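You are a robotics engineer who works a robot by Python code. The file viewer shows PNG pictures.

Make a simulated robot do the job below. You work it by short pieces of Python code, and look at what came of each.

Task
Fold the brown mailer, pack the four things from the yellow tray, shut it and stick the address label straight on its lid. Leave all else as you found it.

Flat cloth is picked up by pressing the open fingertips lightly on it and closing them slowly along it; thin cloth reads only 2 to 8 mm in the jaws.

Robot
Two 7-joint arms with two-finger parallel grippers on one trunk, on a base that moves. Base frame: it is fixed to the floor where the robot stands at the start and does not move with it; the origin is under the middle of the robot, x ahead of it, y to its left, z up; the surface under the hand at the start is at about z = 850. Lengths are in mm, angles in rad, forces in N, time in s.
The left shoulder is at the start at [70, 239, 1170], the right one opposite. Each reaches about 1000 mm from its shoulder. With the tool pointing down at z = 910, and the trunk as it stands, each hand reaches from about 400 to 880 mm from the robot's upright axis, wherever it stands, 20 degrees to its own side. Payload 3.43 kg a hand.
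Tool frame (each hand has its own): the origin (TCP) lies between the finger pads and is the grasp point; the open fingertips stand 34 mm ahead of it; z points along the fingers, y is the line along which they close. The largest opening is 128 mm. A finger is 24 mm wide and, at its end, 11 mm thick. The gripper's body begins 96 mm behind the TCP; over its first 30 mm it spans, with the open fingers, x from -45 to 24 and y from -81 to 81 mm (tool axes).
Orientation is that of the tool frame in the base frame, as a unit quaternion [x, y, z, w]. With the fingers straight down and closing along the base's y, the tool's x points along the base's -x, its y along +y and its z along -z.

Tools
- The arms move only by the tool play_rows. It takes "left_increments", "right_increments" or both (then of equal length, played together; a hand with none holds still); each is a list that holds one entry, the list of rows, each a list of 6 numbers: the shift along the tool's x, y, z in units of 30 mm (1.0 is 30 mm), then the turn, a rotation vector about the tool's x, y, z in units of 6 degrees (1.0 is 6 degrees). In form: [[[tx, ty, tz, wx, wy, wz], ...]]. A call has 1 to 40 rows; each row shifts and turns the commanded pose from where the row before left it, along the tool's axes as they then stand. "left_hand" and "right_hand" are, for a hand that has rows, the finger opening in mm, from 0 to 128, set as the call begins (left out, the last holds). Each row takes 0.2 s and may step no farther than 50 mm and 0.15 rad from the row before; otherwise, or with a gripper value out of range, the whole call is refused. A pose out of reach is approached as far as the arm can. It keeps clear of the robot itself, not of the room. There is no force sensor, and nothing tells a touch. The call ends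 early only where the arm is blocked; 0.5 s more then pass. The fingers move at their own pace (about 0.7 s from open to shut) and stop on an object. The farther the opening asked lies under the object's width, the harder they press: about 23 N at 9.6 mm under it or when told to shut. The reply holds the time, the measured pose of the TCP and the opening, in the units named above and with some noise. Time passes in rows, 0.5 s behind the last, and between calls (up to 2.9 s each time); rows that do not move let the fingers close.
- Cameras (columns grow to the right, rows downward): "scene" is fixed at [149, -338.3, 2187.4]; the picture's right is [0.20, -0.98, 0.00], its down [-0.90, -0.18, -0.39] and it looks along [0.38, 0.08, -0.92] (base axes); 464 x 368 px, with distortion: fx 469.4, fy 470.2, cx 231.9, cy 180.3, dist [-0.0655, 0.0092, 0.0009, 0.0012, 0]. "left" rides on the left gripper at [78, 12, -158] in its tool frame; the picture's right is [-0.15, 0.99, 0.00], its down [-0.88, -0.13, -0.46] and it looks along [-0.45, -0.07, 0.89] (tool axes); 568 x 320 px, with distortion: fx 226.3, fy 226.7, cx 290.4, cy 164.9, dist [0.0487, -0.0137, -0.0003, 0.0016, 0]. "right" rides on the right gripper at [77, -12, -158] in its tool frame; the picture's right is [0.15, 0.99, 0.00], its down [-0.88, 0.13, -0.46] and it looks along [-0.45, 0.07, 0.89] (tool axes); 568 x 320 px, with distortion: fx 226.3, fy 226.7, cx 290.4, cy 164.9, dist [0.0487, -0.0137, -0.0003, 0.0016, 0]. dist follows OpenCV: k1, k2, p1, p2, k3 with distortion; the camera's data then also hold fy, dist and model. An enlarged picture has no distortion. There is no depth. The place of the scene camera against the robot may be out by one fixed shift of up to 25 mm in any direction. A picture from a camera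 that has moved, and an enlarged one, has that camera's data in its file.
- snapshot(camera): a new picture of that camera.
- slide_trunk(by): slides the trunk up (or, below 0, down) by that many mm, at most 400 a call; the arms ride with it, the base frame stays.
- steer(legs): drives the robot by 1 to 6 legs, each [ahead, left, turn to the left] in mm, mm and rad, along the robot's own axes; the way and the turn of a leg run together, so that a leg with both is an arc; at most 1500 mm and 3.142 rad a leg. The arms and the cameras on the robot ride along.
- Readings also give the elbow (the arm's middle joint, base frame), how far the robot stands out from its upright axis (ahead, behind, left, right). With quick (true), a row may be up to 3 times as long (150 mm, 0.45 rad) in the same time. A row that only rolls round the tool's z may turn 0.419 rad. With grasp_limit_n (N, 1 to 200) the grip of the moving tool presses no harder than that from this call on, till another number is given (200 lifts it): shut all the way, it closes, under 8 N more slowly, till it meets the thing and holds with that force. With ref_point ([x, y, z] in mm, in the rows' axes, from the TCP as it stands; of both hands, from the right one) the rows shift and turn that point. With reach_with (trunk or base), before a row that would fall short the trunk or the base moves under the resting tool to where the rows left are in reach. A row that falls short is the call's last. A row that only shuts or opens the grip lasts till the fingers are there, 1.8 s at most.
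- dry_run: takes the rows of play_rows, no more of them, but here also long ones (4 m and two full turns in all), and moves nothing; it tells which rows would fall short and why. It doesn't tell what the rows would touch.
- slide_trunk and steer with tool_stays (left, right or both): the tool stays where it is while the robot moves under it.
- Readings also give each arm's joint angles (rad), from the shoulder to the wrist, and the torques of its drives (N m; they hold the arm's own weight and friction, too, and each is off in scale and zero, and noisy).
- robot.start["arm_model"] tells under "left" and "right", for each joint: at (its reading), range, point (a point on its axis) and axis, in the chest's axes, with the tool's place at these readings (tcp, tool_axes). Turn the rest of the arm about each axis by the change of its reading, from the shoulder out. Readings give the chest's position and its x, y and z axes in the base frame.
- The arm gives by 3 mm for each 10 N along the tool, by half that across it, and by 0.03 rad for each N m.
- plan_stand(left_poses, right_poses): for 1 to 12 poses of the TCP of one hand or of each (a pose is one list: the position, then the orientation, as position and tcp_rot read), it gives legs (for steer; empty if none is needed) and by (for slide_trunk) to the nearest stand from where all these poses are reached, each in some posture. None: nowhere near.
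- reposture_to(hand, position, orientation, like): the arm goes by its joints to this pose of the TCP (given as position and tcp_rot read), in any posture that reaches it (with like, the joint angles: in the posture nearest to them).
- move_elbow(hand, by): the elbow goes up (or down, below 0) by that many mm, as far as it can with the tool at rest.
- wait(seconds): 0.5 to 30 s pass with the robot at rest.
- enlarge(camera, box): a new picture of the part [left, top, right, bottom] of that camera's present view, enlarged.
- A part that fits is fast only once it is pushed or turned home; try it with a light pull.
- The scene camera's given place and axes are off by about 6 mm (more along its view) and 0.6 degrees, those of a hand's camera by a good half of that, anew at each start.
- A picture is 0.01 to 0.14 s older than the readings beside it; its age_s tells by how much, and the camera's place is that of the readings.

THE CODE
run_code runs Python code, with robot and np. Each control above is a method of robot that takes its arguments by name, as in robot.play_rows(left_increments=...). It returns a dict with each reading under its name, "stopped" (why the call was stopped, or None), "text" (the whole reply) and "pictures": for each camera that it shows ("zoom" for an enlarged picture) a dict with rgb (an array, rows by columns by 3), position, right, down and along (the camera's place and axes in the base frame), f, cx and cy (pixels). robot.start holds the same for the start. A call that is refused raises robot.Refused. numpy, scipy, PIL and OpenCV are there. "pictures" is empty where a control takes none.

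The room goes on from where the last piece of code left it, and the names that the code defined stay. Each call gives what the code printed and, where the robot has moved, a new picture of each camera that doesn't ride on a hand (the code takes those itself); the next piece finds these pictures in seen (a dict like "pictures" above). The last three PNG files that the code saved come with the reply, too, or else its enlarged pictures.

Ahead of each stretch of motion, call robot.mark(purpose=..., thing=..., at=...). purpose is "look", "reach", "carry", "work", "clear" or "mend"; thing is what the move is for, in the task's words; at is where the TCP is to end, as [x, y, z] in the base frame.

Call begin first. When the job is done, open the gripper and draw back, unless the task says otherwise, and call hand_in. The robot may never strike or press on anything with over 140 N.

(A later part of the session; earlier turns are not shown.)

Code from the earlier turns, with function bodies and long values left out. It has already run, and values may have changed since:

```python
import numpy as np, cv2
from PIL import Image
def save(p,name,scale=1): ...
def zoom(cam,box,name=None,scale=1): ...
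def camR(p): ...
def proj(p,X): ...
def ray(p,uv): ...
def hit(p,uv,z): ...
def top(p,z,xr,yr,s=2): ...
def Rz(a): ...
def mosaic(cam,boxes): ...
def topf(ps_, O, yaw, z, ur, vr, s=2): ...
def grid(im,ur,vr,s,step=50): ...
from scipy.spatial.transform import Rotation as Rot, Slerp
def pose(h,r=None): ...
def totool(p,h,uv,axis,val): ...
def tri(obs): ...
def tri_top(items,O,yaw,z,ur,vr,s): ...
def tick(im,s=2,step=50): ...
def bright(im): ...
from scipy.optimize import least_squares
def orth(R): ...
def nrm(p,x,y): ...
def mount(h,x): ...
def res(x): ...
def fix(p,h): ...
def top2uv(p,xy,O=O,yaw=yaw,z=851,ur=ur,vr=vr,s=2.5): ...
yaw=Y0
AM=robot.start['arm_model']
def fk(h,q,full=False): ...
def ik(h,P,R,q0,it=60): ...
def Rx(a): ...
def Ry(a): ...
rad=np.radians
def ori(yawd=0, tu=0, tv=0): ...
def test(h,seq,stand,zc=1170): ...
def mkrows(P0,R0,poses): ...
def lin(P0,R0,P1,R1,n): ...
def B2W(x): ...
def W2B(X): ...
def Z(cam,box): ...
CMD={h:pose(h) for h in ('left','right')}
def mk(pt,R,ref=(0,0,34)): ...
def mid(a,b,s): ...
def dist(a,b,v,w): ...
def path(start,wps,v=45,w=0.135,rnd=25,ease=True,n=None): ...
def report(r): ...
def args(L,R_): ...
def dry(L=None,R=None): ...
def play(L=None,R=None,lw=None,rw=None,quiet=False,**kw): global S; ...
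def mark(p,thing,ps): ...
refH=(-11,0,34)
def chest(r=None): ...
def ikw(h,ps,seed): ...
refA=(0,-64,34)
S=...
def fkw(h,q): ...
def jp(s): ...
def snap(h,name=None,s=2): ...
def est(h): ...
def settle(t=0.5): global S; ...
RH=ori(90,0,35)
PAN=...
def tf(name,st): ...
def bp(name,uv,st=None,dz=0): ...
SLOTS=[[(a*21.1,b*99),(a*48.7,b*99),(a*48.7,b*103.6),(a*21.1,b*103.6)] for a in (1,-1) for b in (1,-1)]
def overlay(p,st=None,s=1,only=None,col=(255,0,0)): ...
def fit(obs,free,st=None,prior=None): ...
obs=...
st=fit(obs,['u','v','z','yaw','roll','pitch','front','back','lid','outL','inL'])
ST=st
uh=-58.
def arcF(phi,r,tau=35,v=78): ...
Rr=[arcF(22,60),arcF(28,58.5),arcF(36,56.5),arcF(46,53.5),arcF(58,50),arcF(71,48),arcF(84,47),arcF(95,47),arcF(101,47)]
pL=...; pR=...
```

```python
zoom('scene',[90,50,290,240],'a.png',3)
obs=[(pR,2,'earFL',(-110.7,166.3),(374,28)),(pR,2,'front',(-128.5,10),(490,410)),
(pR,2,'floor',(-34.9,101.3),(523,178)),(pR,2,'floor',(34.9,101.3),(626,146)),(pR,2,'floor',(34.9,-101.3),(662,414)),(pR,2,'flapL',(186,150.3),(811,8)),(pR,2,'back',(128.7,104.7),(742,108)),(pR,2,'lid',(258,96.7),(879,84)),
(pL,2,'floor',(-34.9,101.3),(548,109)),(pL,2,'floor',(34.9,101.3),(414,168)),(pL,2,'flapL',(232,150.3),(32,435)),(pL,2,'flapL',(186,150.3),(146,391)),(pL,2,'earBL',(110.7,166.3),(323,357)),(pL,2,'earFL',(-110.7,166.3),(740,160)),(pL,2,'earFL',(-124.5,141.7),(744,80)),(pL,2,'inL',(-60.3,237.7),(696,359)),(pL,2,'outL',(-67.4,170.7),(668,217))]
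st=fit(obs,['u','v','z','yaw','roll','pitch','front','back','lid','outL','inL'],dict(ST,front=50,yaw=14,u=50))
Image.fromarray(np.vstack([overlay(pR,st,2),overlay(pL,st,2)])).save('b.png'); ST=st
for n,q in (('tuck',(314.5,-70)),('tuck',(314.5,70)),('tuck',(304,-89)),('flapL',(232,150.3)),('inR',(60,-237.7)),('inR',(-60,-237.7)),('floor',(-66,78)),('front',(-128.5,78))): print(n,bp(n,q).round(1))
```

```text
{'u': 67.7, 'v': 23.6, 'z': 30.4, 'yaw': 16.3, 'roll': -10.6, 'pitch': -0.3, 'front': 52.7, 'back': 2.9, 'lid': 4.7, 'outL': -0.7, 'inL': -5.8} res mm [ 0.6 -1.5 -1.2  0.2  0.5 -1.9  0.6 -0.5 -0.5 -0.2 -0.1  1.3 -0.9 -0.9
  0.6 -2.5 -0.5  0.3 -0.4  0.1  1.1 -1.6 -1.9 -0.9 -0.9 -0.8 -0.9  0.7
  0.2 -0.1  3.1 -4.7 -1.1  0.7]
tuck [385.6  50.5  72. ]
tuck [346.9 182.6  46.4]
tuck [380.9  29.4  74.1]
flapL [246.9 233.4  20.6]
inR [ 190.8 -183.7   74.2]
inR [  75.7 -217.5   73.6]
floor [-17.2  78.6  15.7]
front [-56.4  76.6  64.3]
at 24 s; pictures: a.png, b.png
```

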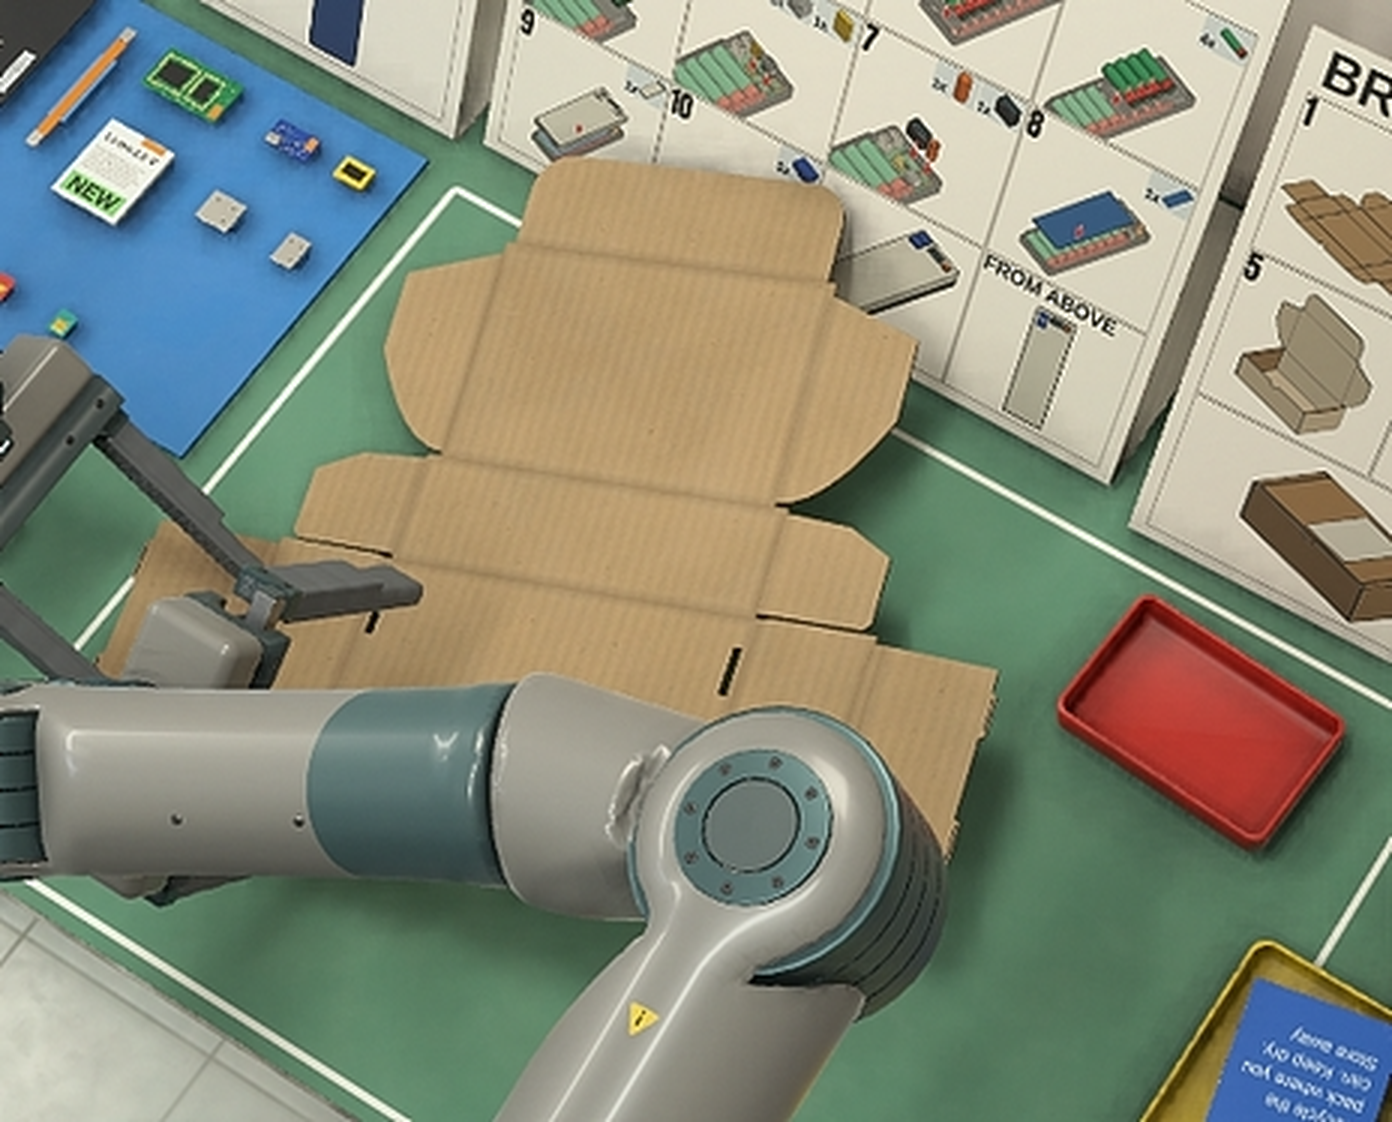

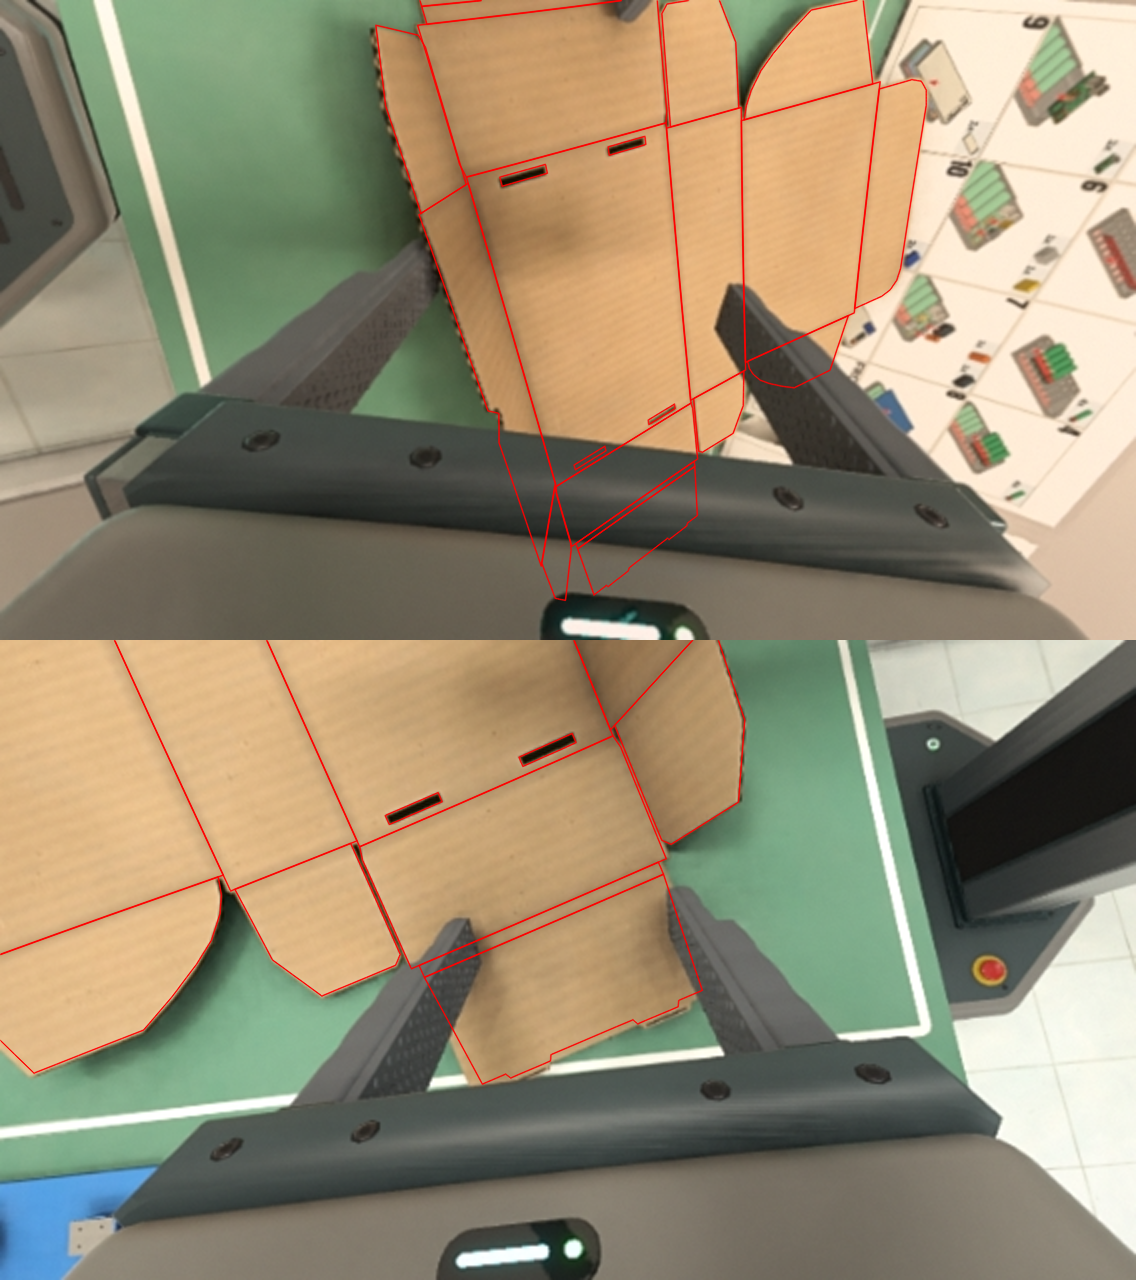

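```python
p1=mk([-100,72,55],ori(-84,-42,0),refA)
Rr=path(CMD['right'],[mk([-75,78,46],ori(-90,-35,0),refA),p1],v=18,rnd=10)
Lup=mk([-25,235,60],RH,refH)
L=[CMD['left']]*2+path(CMD['left'],[(mk([3,205,12],RH,refH),14),Lup],v=30,rnd=8)
if dry(L=L,R=Rr):
    mark('mend','brown mailer',p1); play(L=L,R=Rr)
    pR=snap('right','r.png'); pL=snap('left','l.png');
```

```text
dry: every row is in reach
left tip [-27.  226.6  69.3] meas-cmd [-2.   0.6  2.9] [-0.001 -0.003 -0.002] w 90.0 q [1.37, 1.154, -1.398, 2.07, -1.25, 1.127, -0.754] tq [19.8, 3.36, 9.84, -0.55, 0.19, -0.41, 0.22] elbow [-264.  622.  288.]
right tip [-51.3  76.1  98.5] meas-cmd [ 1.3 -2.6  0.8] [ 0.005 -0.001 -0.005] w 128.0 q [1.812, -0.049, -1.813, 2.29, -2.08, 1.744, 0.689] tq [19.9, 1.53, 11.77, -1.01, -0.84, 0.77, -0.02] elbow [ -48. -179.  414.]
t 26.7 stopped None chest z 1170.8
at 27 s; pictures: scene, r.png, l.png
```

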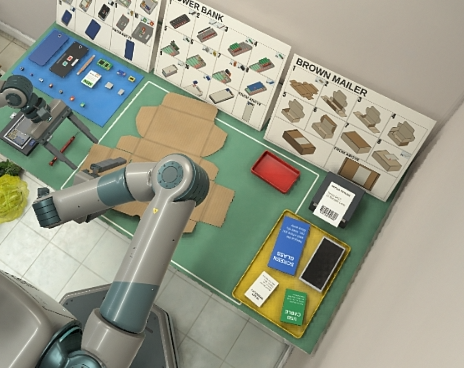

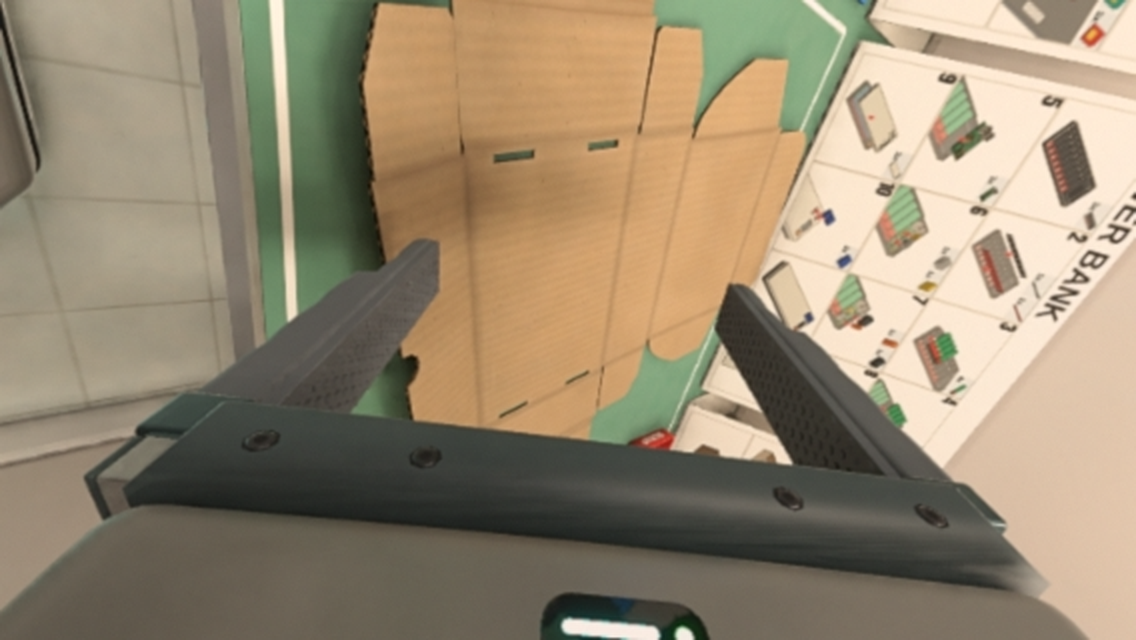

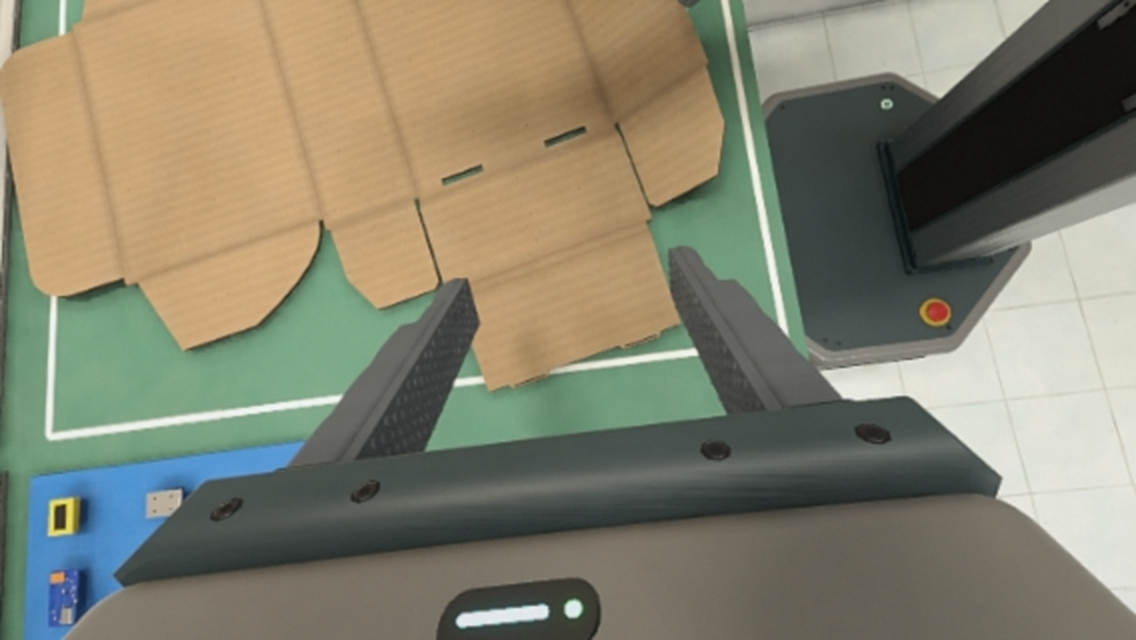

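```python
obs=[(pR,2,'earFL',(-110.7,166.3),(379,3)),(pR,2,'front',(-128.5,104.7),(373,183)),(pR,2,'front',(-128.5,10),(404,355)),(pR,2,'front',(-128.5,-10),(409,387)),
(pR,2,'floor',(-34.9,101.3),(514,156)),(pR,2,'floor',(34.9,101.3),(603,145)),(pR,2,'floor',(34.9,-101.3),(578,377)),(pR,2,'floor',(-34.9,-101.3),(513,409)),(pR,2,'flapL',(186,150.3),(753,59)),(pR,2,'flapL',(232,150.3),(786,60)),(pR,2,'earBL',(110.7,166.3),(700,30)),
(pL,2,'floor',(-34.9,101.3),(565,136)),(pL,2,'floor',(34.9,101.3),(462,174)),(pL,2,'flapL',(232,150.3),(186,349)),(pL,2,'flapL',(186,150.3),(258,325)),(pL,2,'earBL',(110.7,166.3),(378,308)),(pL,2,'earFL',(-110.7,166.3),(718,174)),(pL,2,'earFL',(-124.5,141.7),(724,122)),(pL,2,'front',(-128.5,104.7),(708,63)),(pL,2,'inL',(-60.3,237.7),(679,323)),(pL,2,'inL',(60.3,237.7),(490,390)),(pL,2,'lid',(258,96.7),(126,284))]
st=fit(obs,['u','v','z','yaw','front','back','lid','inL'],dict(ST,front=30,yaw=10,u=35,z=2.3,roll=0,pitch=0,outL=0,inL=0))
Image.fromarray(np.vstack([overlay(pR,st,2),overlay(pL,st,2)])).save('b.png'); ST=st
for n,q in (('tuck',(314.5,-70)),('tuck',(314.5,70)),('floor',(-66,0)),('front',(-128.5,0))): print(n,bp(n,q).round(1))
s0=robot.start['pictures']['scene']['rgb'].astype(int); s1=seen['scene']['rgb'].astype(int)
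Image.fromarray(np.hstack([s0[:200,130:],s1[:200,130:]]).astype(np.uint8)).resize((2004,600),Image.LANCZOS).save('a.png')
```

```text
{'u': 26.2, 'v': 21.2, 'z': 0.1, 'yaw': 12.0, 'front': 22.8, 'back': -1.2, 'lid': 4.0, 'inL': -1.3} res mm [ 0.4  0.6 -0.   0.3 -0.1  1.5 -0.4 -1.4  1.2  0.1  1.1  0.1 -0.2 -0.5
  1.  -0.6  2.6  0.3  2.6 -0.1 -1.  -0.3 -0.2  0.4  0.4  0.4  0.4 -0.8
  0.8 -0.8  1.7  0.2 -1.   0.4  0.3  0.8 -0.1 -0.5 -0.5  0.2 -0.4 -0.1
  2.4 -1.6]
tuck [348.1  18.1   7.8]
tuck [319.  155.1   7.8]
floor [-38.4   7.5   0.1]
front [-94.7  -4.5  24.3]
at 27 s; pictures: b.png
```

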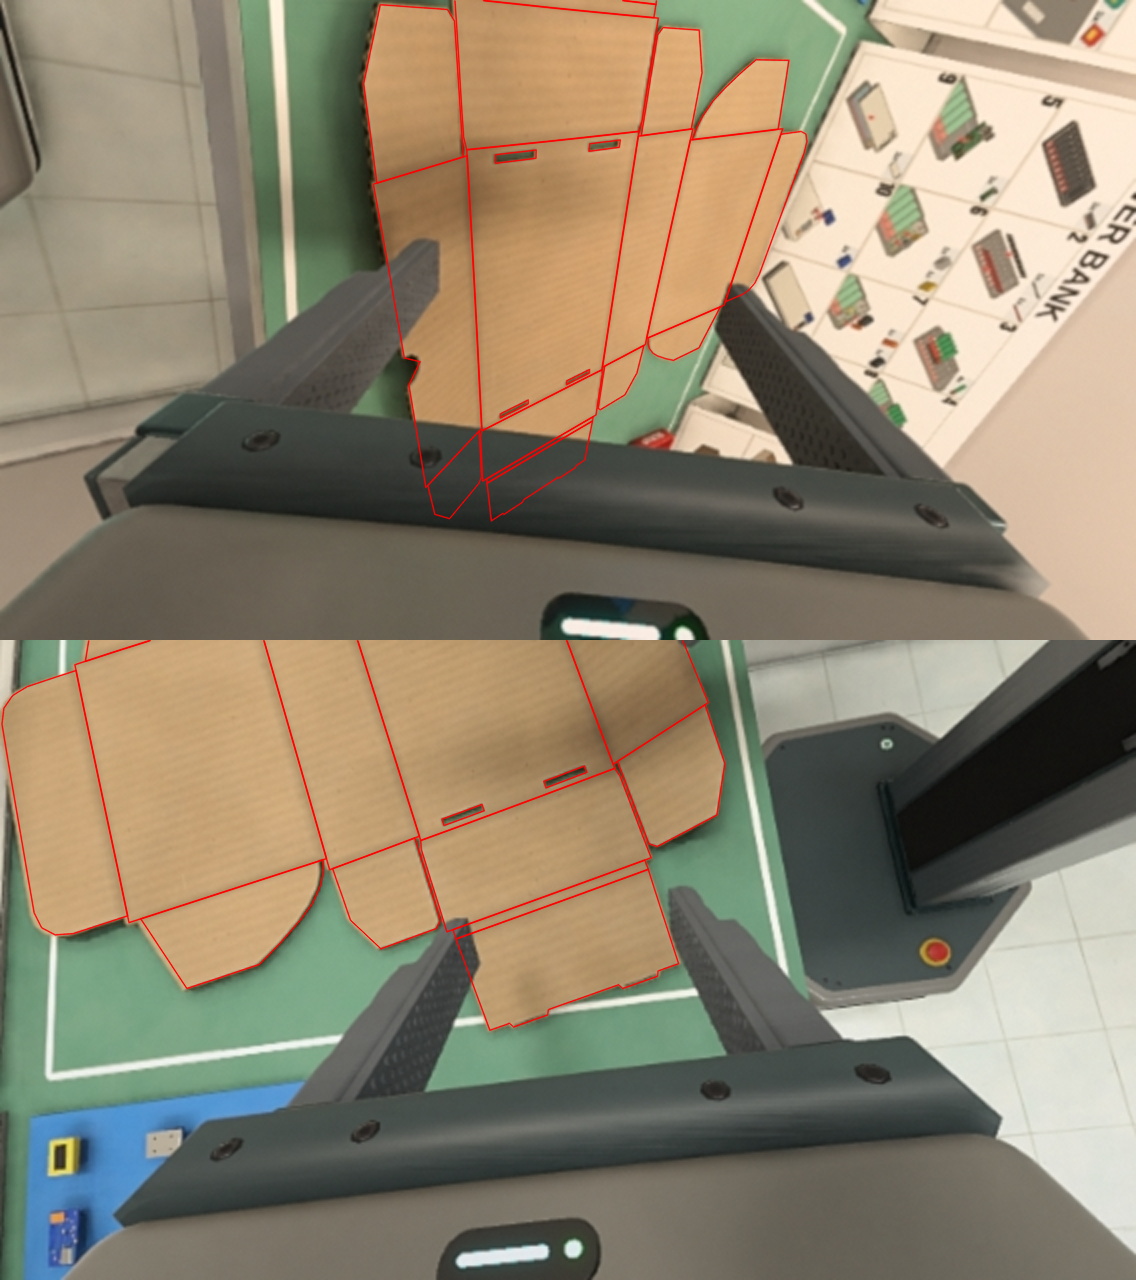

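```python
ST.update(z=2.3,front=22.,back=0,lid=0,inL=0)
def grip_on(name,st,tip,zdir,ydir,off=0,back=0):
    """pose with the fingertips' middle at flat point tip of a panel; zdir,ydir in flat axes"""
    R,t=tf(name,st); z=np.array(zdir,float); z/=np.linalg.norm(z); y=np.array(ydir,float); Rt=np.c_[np.cross(y,z),y,z]
    return mk(R@(np.array([tip[0],tip[1],-1.15])+off*y-back*z)+t,R@Rt)
psi=rad(15)
def gF(st,off=0,back=0): return grip_on('front',st,(-66-33,-18),(np.cos(psi),np.sin(psi),0),(0,0,1),off,back)
preF=gF(ST,4.5,48)
Ra=path(CMD['right'],[preF],v=35)
Rb=path(preF,[gF(ST,4.5,0)],v=18)
def stF(s,a): return dict(ST,u=ST['u']+(-25-ST['u'])*s,v=ST['v']*(1-s),yaw=ST['yaw']*(1-s),front=a)
Rc=path(Rb[-1],[gF(stF(min(1,(a-22)/50),a),1.0) for a in np.linspace(27,122,14)],v=30,rnd=0)
print(len(Ra),len(Rb),len(Rc)); dry(R=Ra+Rb+Rc)
q=S['right_joint angles']
for ps_ in (Ra[-1],Rb[-1],Rc[7],Rc[-1]):
    q,e,er=ikw('right',ps_,q); print(q.round(2),round(e,1),W2B(fkw('right',q)[1][5]).round(),W2B(fkw('right',q)[1][3]).round())
```

```text
6 4 15
dry: right hand would fall short: row 3, 4, 5, 6 (row 3: joint 4 at its end (1 is at the shoulder); short by 29.0 mm and 0.122 rad; another posture of the arm reaches the last pose; with reach_with the robot looks for a place from which the rows are in reach)
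[ 1.78 -0.38 -2.55  2.49 -2.84  1.99  1.61] 109.4 [-310.  -28.  133.] [-77. -54. 377.]
[ 1.8  -0.33 -2.55  2.49 -2.84  1.99  1.5 ] 73.9 [-297.  -34.  137.] [-69. -76. 384.]
[ 2.25  0.13 -2.47  2.45 -2.33  0.56  1.01] 0.0 [-166.  -88.  286.] [-116. -266.  569.]
[ 2.18 -0.01 -2.55  1.75 -2.84 -0.94  1.81] 142.7 [ 35. -17. 298.] [ -99. -206.  545.]
at 27 s; pictures: scene
```

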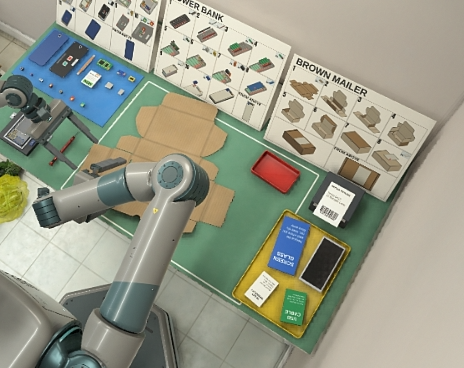

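```python
def chain(h,poses,q0,db=0,dz=0,verbose=False):
    c,Rc=chest(); c=c+Rz(yaw)@np.array([db,0,dz]); q=np.array(q0); rg=np.array(AM[h]['range']); worst=0; mg=9; low=1e9; minv=1e9
    for ps_ in poses:
        q,e,er=ik(h,Rc.T@(ps_[0]-c),Rc.T@ps_[1],q,20); worst=max(worst,e+300*er); m=np.minimum(q-rg[:,0],rg[:,1]-q); mg=min(mg,m.min())
        pts=fk(h,q,True)[2]@Rc.T+c; low=min(low,W2B(pts[5])[2],W2B(pts[3])[2]); minv=min(minv,W2B(pts[3])[1])
        if verbose: print(q.round(2),round(e,1),W2B(pts[5]).round(),W2B(pts[3]).round())
    return round(worst,1),round(mg,2),round(low),round(minv),q
for db,dz in ((0,0),(0,-120),(0,150),(-70,0),(-120,0)):
  for pd,vp in ((15,-18),(35,-40),(45,-60),(45,0),(0,40)):
    psi=rad(pd)
    def gF(st,off=0,back=0): return grip_on('front',st,(-66-33,vp),(np.cos(psi),np.sin(psi),0),(0,0,1),off,back)
    seq=lin(*CMD['right'],*gF(ST,4.5,48),5)+[gF(ST,4.5,0)]+[gF(stF(min(1,(a-22)/50),a),1.0) for a in np.linspace(27,122,8)]
    print(db,dz,pd,vp,chain('right',seq,S['right_joint angles'],db,dz)[:4])
```

```text
0 0 15 -18 (np.float64(202.7), np.float64(0.02), 133, -393)
0 0 35 -40 (np.float64(673.6), np.float64(0.02), 27, -590)
0 0 45 -60 (np.float64(230.0), np.float64(0.02), 89, -614)
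0 0 45 0 (np.float64(254.7), np.float64(0.02), 23, -573)
0 0 0 40 (np.float64(110.1), np.float64(0.02), 120, -280)
0 -120 15 -18 (np.float64(341.1), np.float64(0.02), 108, -402)
0 -120 35 -40 (np.float64(303.3), np.float64(0.02), -12, -618)
0 -120 45 -60 (np.float64(227.0), np.float64(0.02), 59, -635)
0 -120 45 0 (np.float64(227.6), np.float64(0.02), -16, -600)
0 -120 0 40 (np.float64(153.6), np.float64(0.02), 111, -290)
0 150 15 -18 (np.float64(271.7), np.float64(0.02), 210, -379)
0 150 35 -40 (np.float64(659.0), np.float64(0.02), 108, -563)
0 150 45 -60 (np.float64(461.3), np.float64(0.02), 89, -577)
0 150 45 0 (np.float64(546.7), np.float64(0.02), 89, -566)
0 150 0 40 (np.float64(157.6), np.float64(0.02), 154, -265)
-70 0 15 -18 (np.float64(222.9), np.float64(0.02), 145, -401)
-70 0 35 -40 (np.float64(87.7), np.float64(0.02), 43, -566)
-70 0 45 -60 (np.float64(44.5), np.float64(0.02), 89, -604)
-70 0 45 0 (np.float64(62.9), np.float64(0.02), 75, -567)
-70 0 0 40 (np.float64(7.2), np.float64(0.02), 119, -271)
-120 0 15 -18 (np.float64(304.6), np.float64(0.02), 135, -467)
-120 0 35 -40 (np.float64(48.8), np.float64(0.02), 78, -565)
-120 0 45 -60 (np.float64(14.5), np.float64(0.02), 89, -592)
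-120 0 45 0 (np.float64(28.5), np.float64(0.02), 89, -561)
-120 0 0 40 (np.float64(15.6), np.float64(0.02), 119, -260)
at 27 s; pictures: none, as the robot has not moved
```

```python
def loc(pt,R,ref=(0,0,34),st=None):
    st=st or ST; Rb=Rz(rad(st['yaw'])); return mk(Rb@np.array(pt,float)+np.array([st['u'],st['v'],0]),Rb@R,ref)
def press(ps_,F):
    z=ps_[1][:,2]; f=np.array([0,0,-F]); return ps_[0]+0.15*f+0.15*z*(z@f),ps_[1]
def up(ps_,dz,du=0,dv=0): return ps_[0]+Rz(yaw)@np.array([du,dv,dz]),ps_[1]
def backoff(ps_,d): return ps_[0]-d*ps_[1][:,2],ps_[1]
CMD['left']=est('left')
RH=ori(90,0,45); touch=loc([12,72,2.5],RH,refH); hold=press(touch,32)
L=path(CMD['left'],[up(touch,45,0,20),(up(touch,8),25),(hold,8)],v=40,rnd=20)
def cF(phi,extra=0,v=30):
    f=rad(phi); n=np.array([np.sin(f),-np.cos(f)]); d=np.array([np.cos(f),np.sin(f)])
    c=62.5*d+2.3*n-14*np.array([np.cos(rad(48)),np.sin(rad(48))]) if phi<48 else 48.5*d+2.3*n
    return loc([-66-c[0]-extra,v,2.3+c[1]],ori(-90,-42,0),refA)
Ra=path(CMD['right'],[up(cF(22,22),14),(cF(20,14),15),(cF(20,4),10)],v=25,rnd=8,n=len(L))
Rb=path(Ra[-1],[cF(a) for a in np.linspace(22,118,25)],v=11,rnd=0)
print(len(L),len(Ra),len(Rb))
if dry(L=L,R=Ra+Rb):
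    mark('reach','brown mailer',Ra[-1]); play(L=L,R=Ra,lw=40)
    pR=snap('right'); pL=snap('left'); Image.fromarray(np.vstack([overlay(pR,ST,2),overlay(pL,ST,2)])).save('b.png')
```

```text
8 8 10
dry: every row is in reach
left tip [24.5 81.1 11.6] meas-cmd [-0.6 -2.7  8.2] [-0.014 -0.005 -0.006] w 39.6 q [1.246, 0.902, -1.484, 2.039, -1.585, 0.74, -0.344] tq [14.14, 4.09, 2.32, -2.14, -0.61, 1.95, 0.2] elbow [-188.  559.  227.]
right tip [-51.7  32.   55.5] meas-cmd [-0.6 -3.3  1.6] [-0.005  0.001 -0.003] w 128.0 q [1.749, 0.117, -1.955, 2.447, -2.344, 1.634, 0.646] tq [21.18, 1.55, 11.5, -0.28, -0.95, 0.68, 0.15] elbow [ -38. -257.  383.]
t 28.7 stopped None chest z 1169.7
at 29 s; pictures: scene, b.png
```

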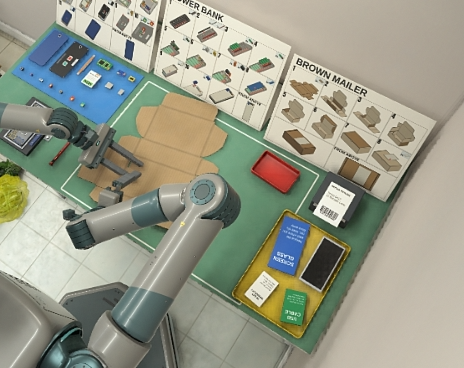

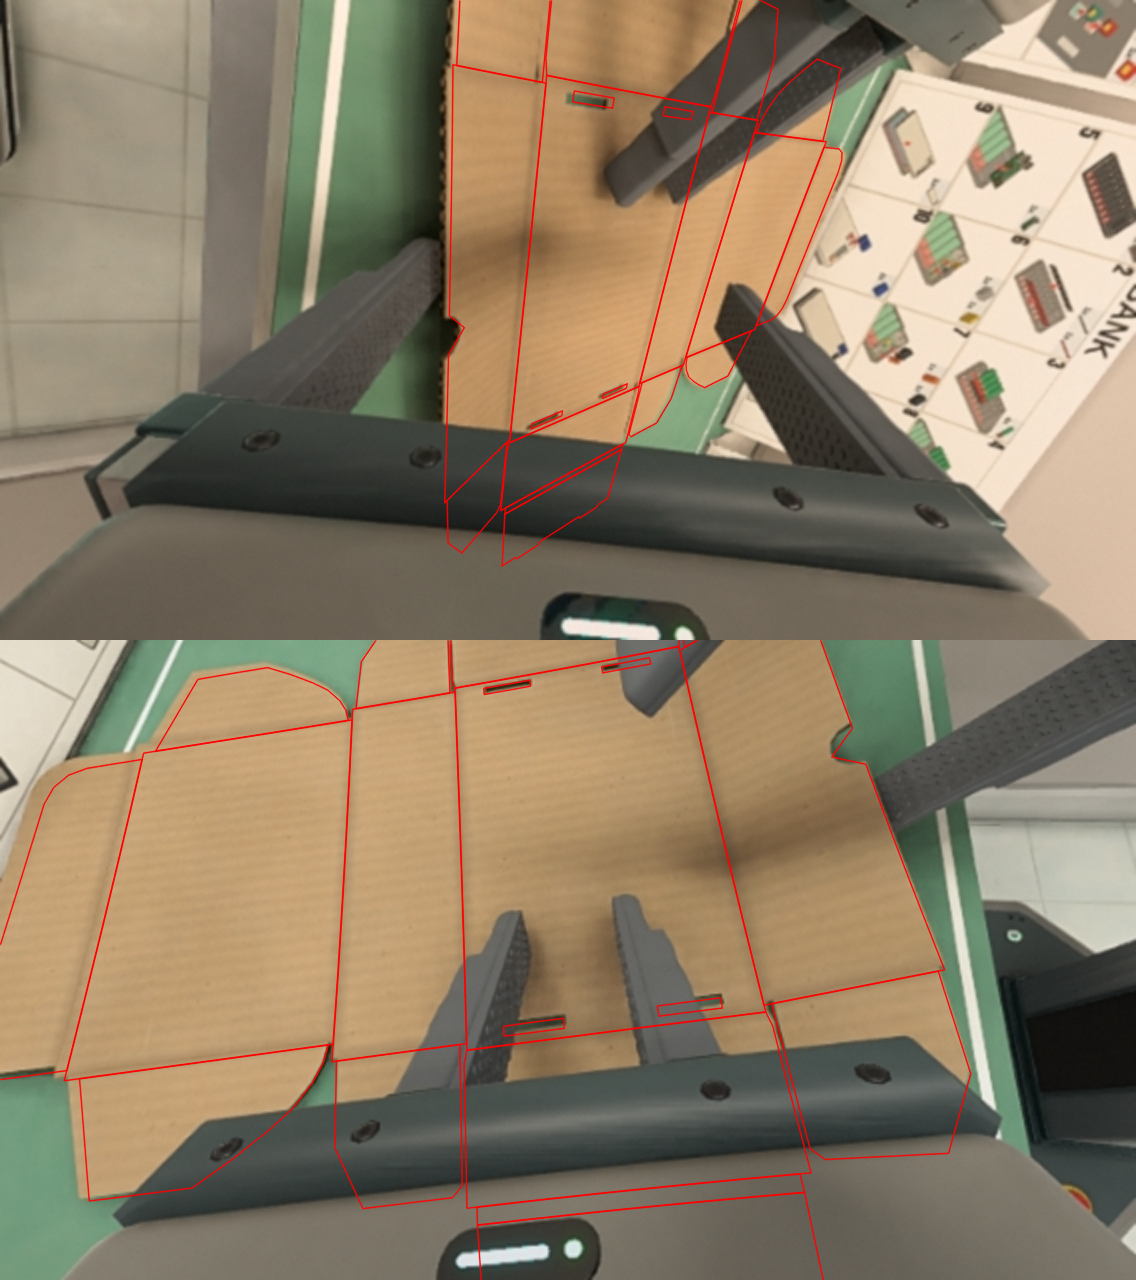

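```python
Rb=path(Ra[-1],[cF(a) for a in np.linspace(22,122,25)],v=11,rnd=0)
mark('work','brown mailer',Rb[-1]); play(R=Rb)
pR=snap('right'); pL=snap('left'); st=dict(ST,front=120); Image.fromarray(np.vstack([overlay(pR,st,2),overlay(pL,st,2)])).save('b.png')
```

```text
left tip [24.6 81.1 11.6] meas-cmd [-0.6 -2.7  8.1] [-0.016 -0.005 -0.002] w 39.6 q [1.251, 0.904, -1.48, 2.042, -1.58, 0.744, -0.342] tq [14.89, 3.84, 2.14, -1.66, -0.6, 1.97, 0.14] elbow [-187.  563.  229.]
right tip [24.8 49.6 90.2] meas-cmd [-0.1 -1.9  3. ] [-0.003  0.01  -0.003] w 128.0 q [1.831, 0.194, -1.894, 2.251, -2.243, 1.443, 0.414] tq [22.31, 0.92, 11.4, -2.8, -2.07, 0.98, -0.02] elbow [ -49. -289.  415.]
t 31.1 stopped None chest z 1166.1
at 31 s; pictures: scene, b.png
```

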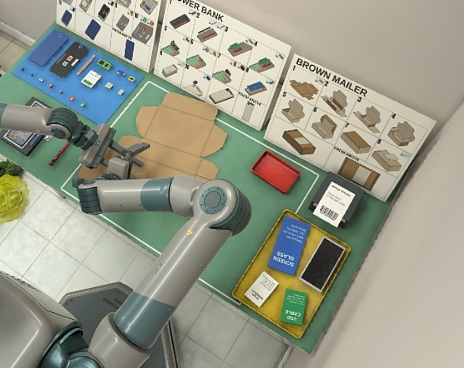

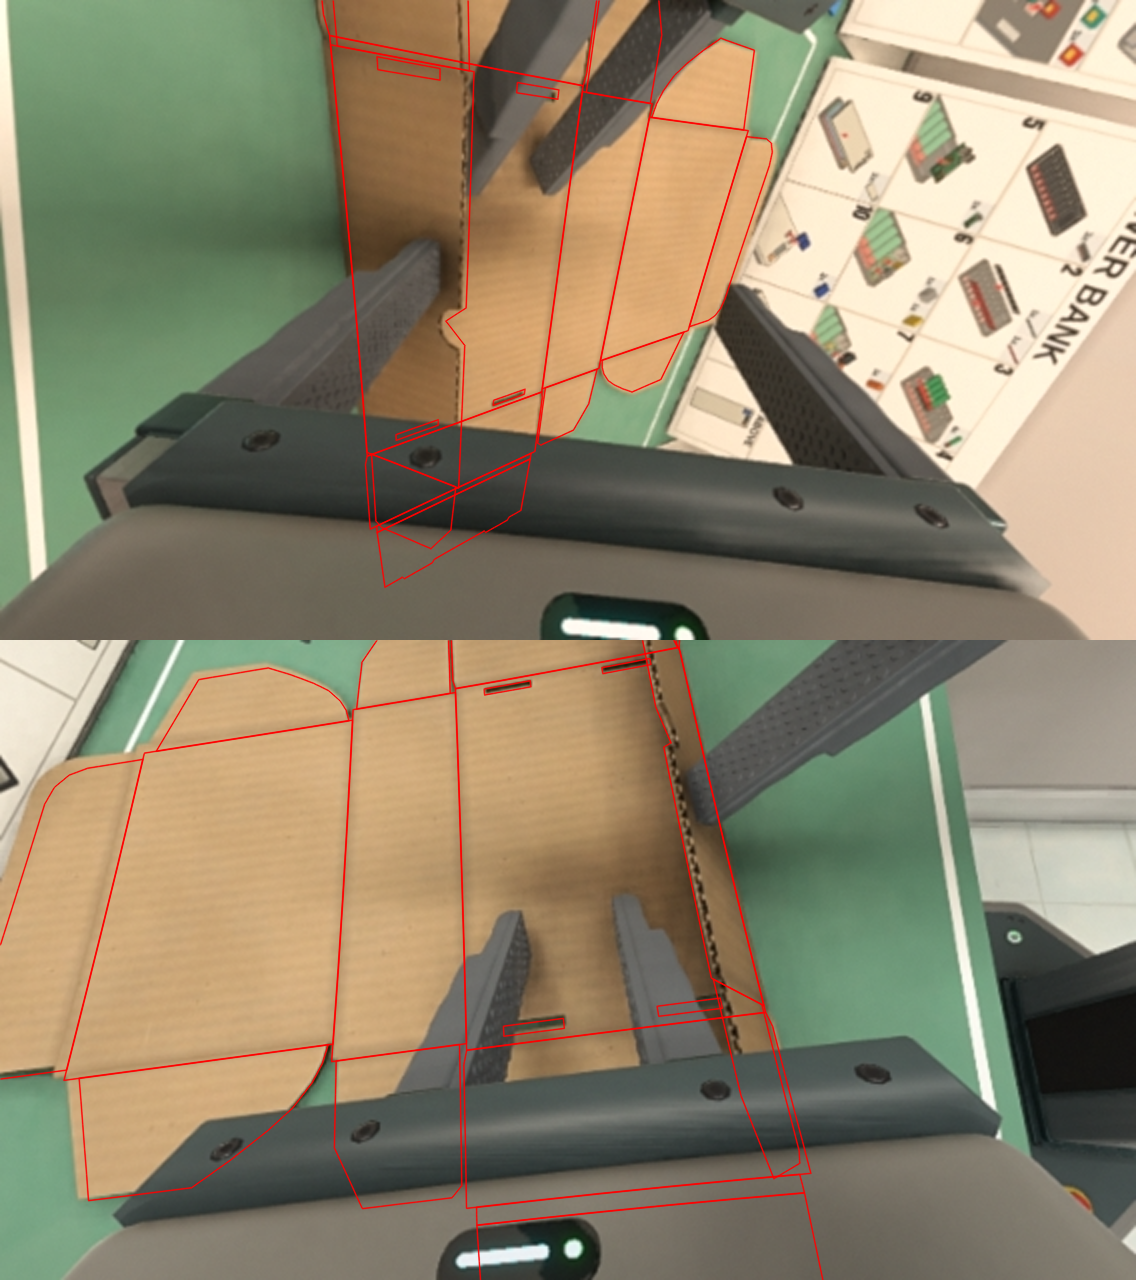

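```python
g=loc([-67,-24,13],ori(-90))
Rr=path(CMD['right'],[loc([-92,15,36],ori(-90,-26,0),refA),g],v=30,rnd=20)
if dry(R=Rr):
    mark('reach','brown mailer',g); play(R=Rr)
    pR=snap('right'); pL=snap('left'); st=dict(ST,front=90); Image.fromarray(np.vstack([overlay(pR,st,2),overlay(pL,st,2)])).save('b.png')
```

```text
dry: every row is in reach
left tip [24.8 80.9 11.6] meas-cmd [-0.4 -2.9  8.1] [-0.016 -0.005 -0.002] w 39.6 q [1.248, 0.904, -1.482, 2.04, -1.583, 0.74, -0.344] tq [14.95, 4.0, 1.43, -1.96, -0.59, 2.05, 0.06] elbow [-191.  558.  230.]
right tip [-34.8 -19.9  13.8] meas-cmd [-0.4 -3.6  0.8] [-0.004  0.002 -0.002] w 128.0 q [1.742, 0.332, -1.871, 1.986, -1.518, 1.285, -0.155] tq [23.18, 1.55, 13.14, -0.44, -0.39, 0.12, -0.02] elbow [ -48. -343.  378.]
t 33.6 stopped None chest z 1167.3
at 34 s; pictures: scene, b.png
```

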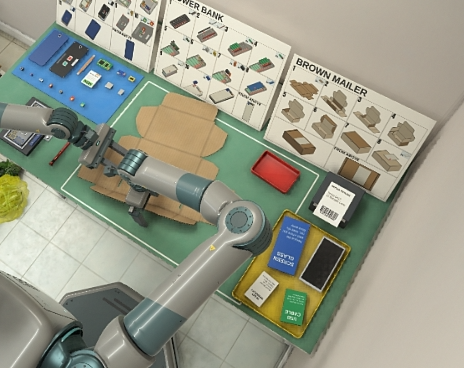

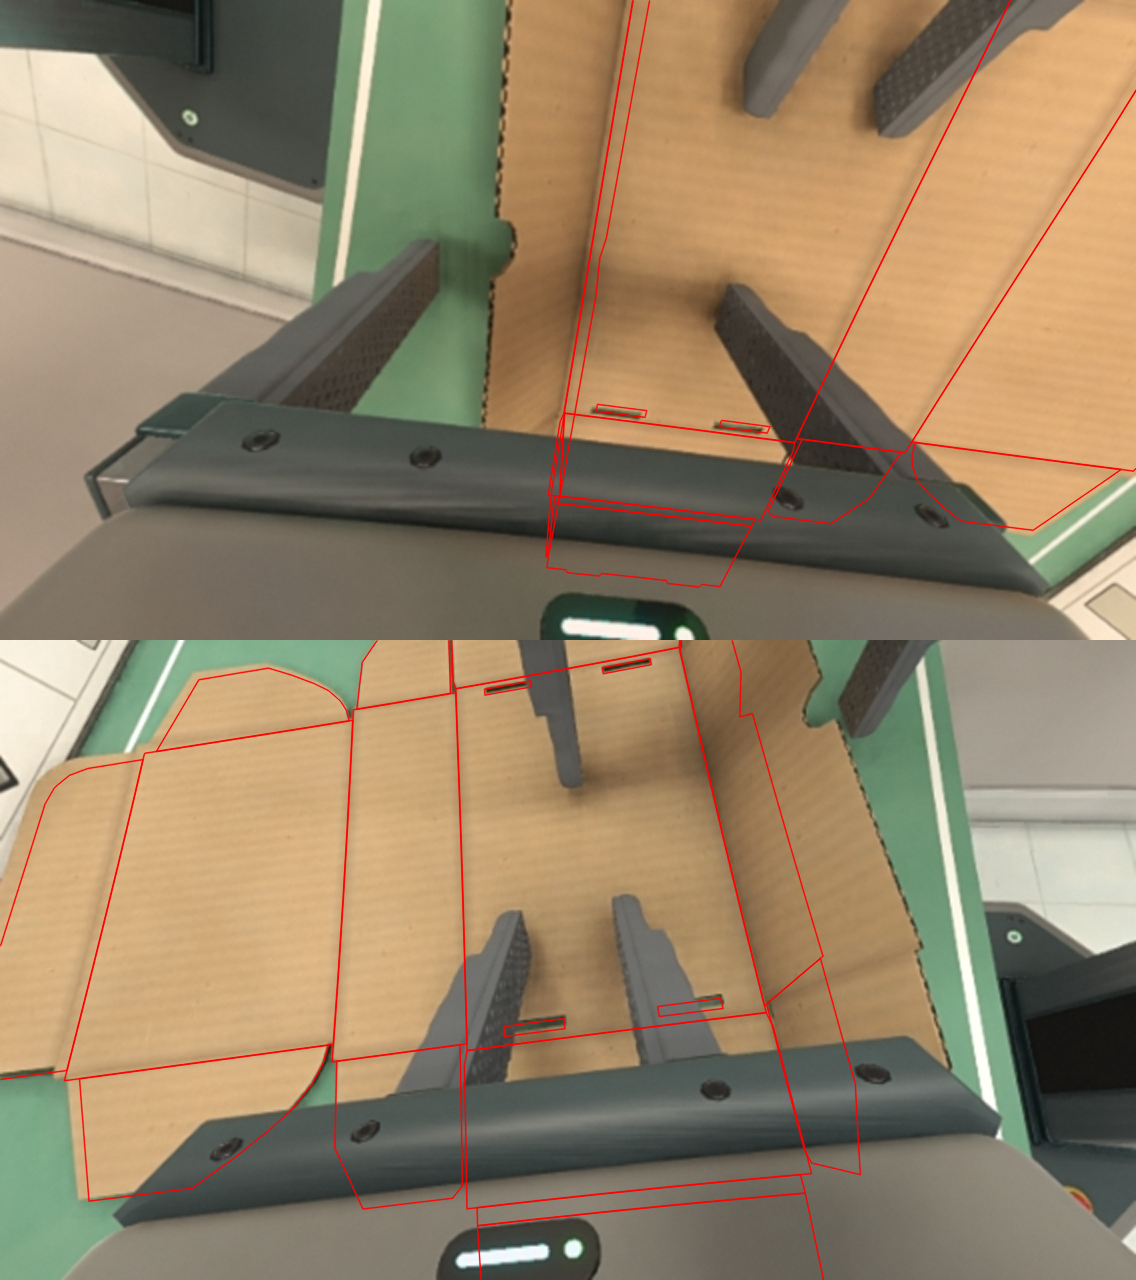

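```python
obs=[(pL,2,'front',(-128.5,104.7),(922,944-640)),(pL,2,'front',(-128.5,10),(837,719-640)),(pL,2,'front',(-128.5,-10),(820,679-640)),(pR,2,'front',(-128.5,10),(498,220)),(pR,2,'front',(-128.5,-10),(494,279)),
(pL,2,'floor',(34.9,-101.3),(506,687-640)),(pL,2,'floor',(-34.9,-101.3),(626,666-640)),(pL,2,'floor',(-66,107.7),(768,1012-640)),(pL,2,'back',(128.7,104.7),(331,1061-640)),(pR,2,'floor',(-34.9,-101.3),(617,413)),(pR,2,'floor',(34.9,-101.3),(739,428))]
st=fit(obs,['u','v','yaw','front'],dict(ST,front=60))
zoom('left',[330,0,500,180],'a.png',2.5);
```

```text
{'u': 26.1, 'v': 20.1, 'yaw': 12.1, 'front': 57.1} res mm [ 0.6  1.5  0.2 -1.5  1.7 -1.4  1.2 -1.   1.3 -1.8  1.1 -0.6  0.2 -1.3
 -0.9 -1.2  0.9 -1.   1.8 -0.5  2.4 -0.1]
at 34 s; pictures: a.png
```

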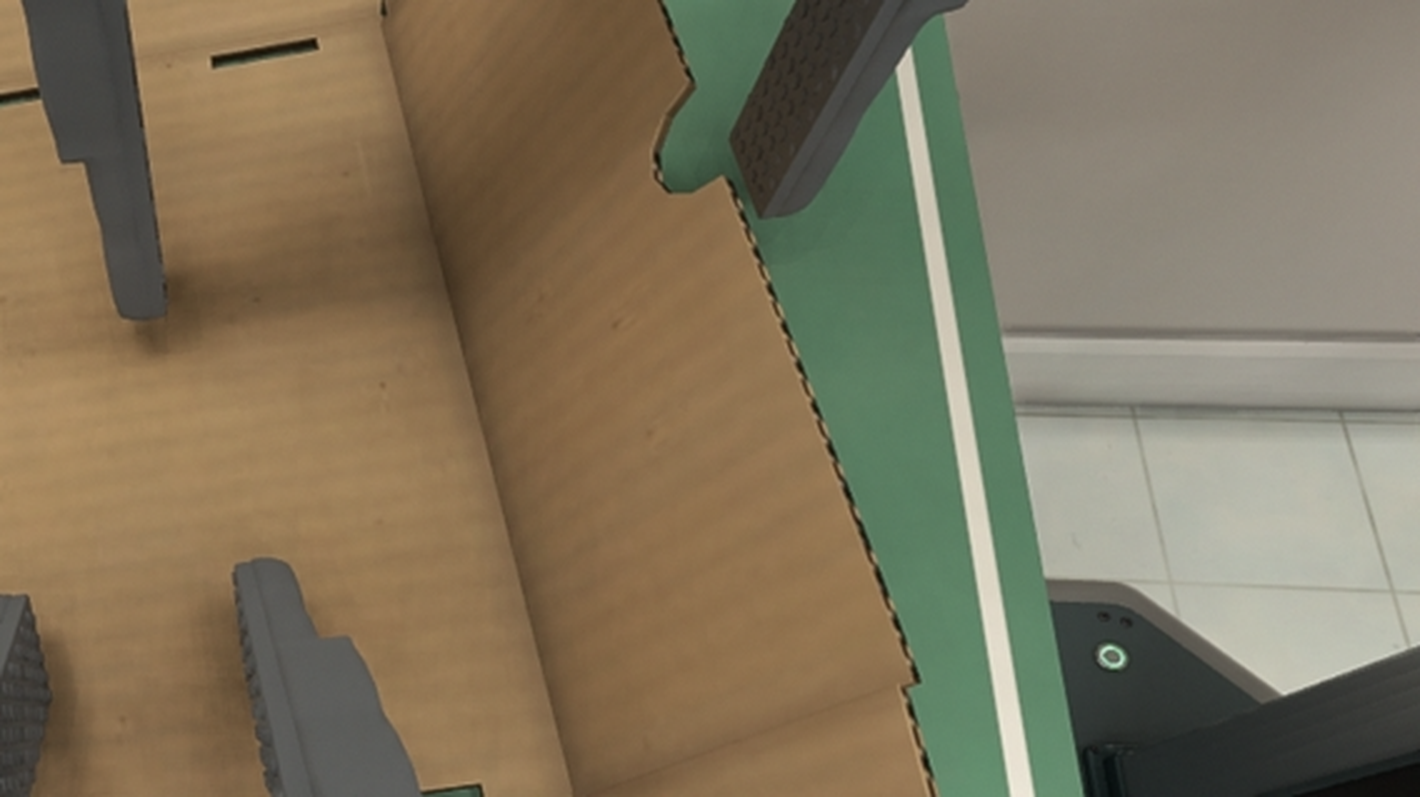

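```python
ST.update(u=26.1,v=20.1,yaw=12.1,front=57.)
PROF=np.array([(0,34),(6.5,34.3),(9.5,32.5),(11,29),(11,0),(0,0),(0,-40)])   # outward from the pad, along the finger
def cF2(phi,r=48,tau=35,v=24,gap=0):
    f=rad(phi); d=np.array([-np.cos(f),0,np.sin(f)]); n=np.array([-np.sin(f),0,-np.cos(f)]); R=ori(-90,-tau,0)
    pts=np.array([R@np.array([0,-a,b-34]) for a,b in PROF[:4]]); k=np.argmin(pts@n)
    return loc(np.array([-66,v,2.3])+r*d+(2.3+gap)*n-n*(pts[k]@n),R,refA)
touch=loc([23,74,2.5],RH,refH); touch=up(touch,0,0.5,2.0); hold=press(touch,32)
L=path(CMD['left'],[up(CMD['left'],11),up(touch,4),(hold,7)],v=12,rnd=3)
Ra=path(CMD['right'],[cF2(57,44,20,10,14),(cF2(60,46,30,24,2),12)]+[(cF2(a),12) for a in np.linspace(66,145,14)],v=22,rnd=5)
print(len(L),len(Ra),[round(float(W2B(p[0]+p[1]@np.array(refA))[0])) for p in Ra])
if dry(L=L,R=Ra):
    mark('work','brown mailer',Ra[-1]); play(L=L,R=Ra,lw=20)
    pR=snap('right'); pL=snap('left'); st=dict(ST,front=145); Image.fromarray(np.vstack([overlay(pR,st,2),overlay(pL,st,2)])).save('b.png')
```

```text
5 12 [-94, -88, -80, -74, -70, -62, -51, -40, -29, -18, -10, -6]
dry: every row is in reach
left tip [35.8 86.1 10.9] meas-cmd [ 0.1 -2.8  7.5] [-0.015 -0.006 -0.005] w 20.3 q [1.246, 0.899, -1.471, 2.004, -1.546, 0.749, -0.391] tq [15.08, 3.11, 2.7, -1.84, -0.66, 1.93, 0.09] elbow [-186.  558.  228.]
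right tip [43.4 44.7 70.7] meas-cmd [-1.  -3.8  2.4] [-0.005  0.015 -0.003] w 128.0 q [1.827, 0.223, -1.911, 2.133, -2.119, 1.309, 0.272] tq [22.23, 1.76, 11.53, -3.73, -2.39, 0.33, 0.0] elbow [ -50. -298.  414.]
t 36.4 stopped None chest z 1167.9
at 37 s; pictures: scene, b.png
```

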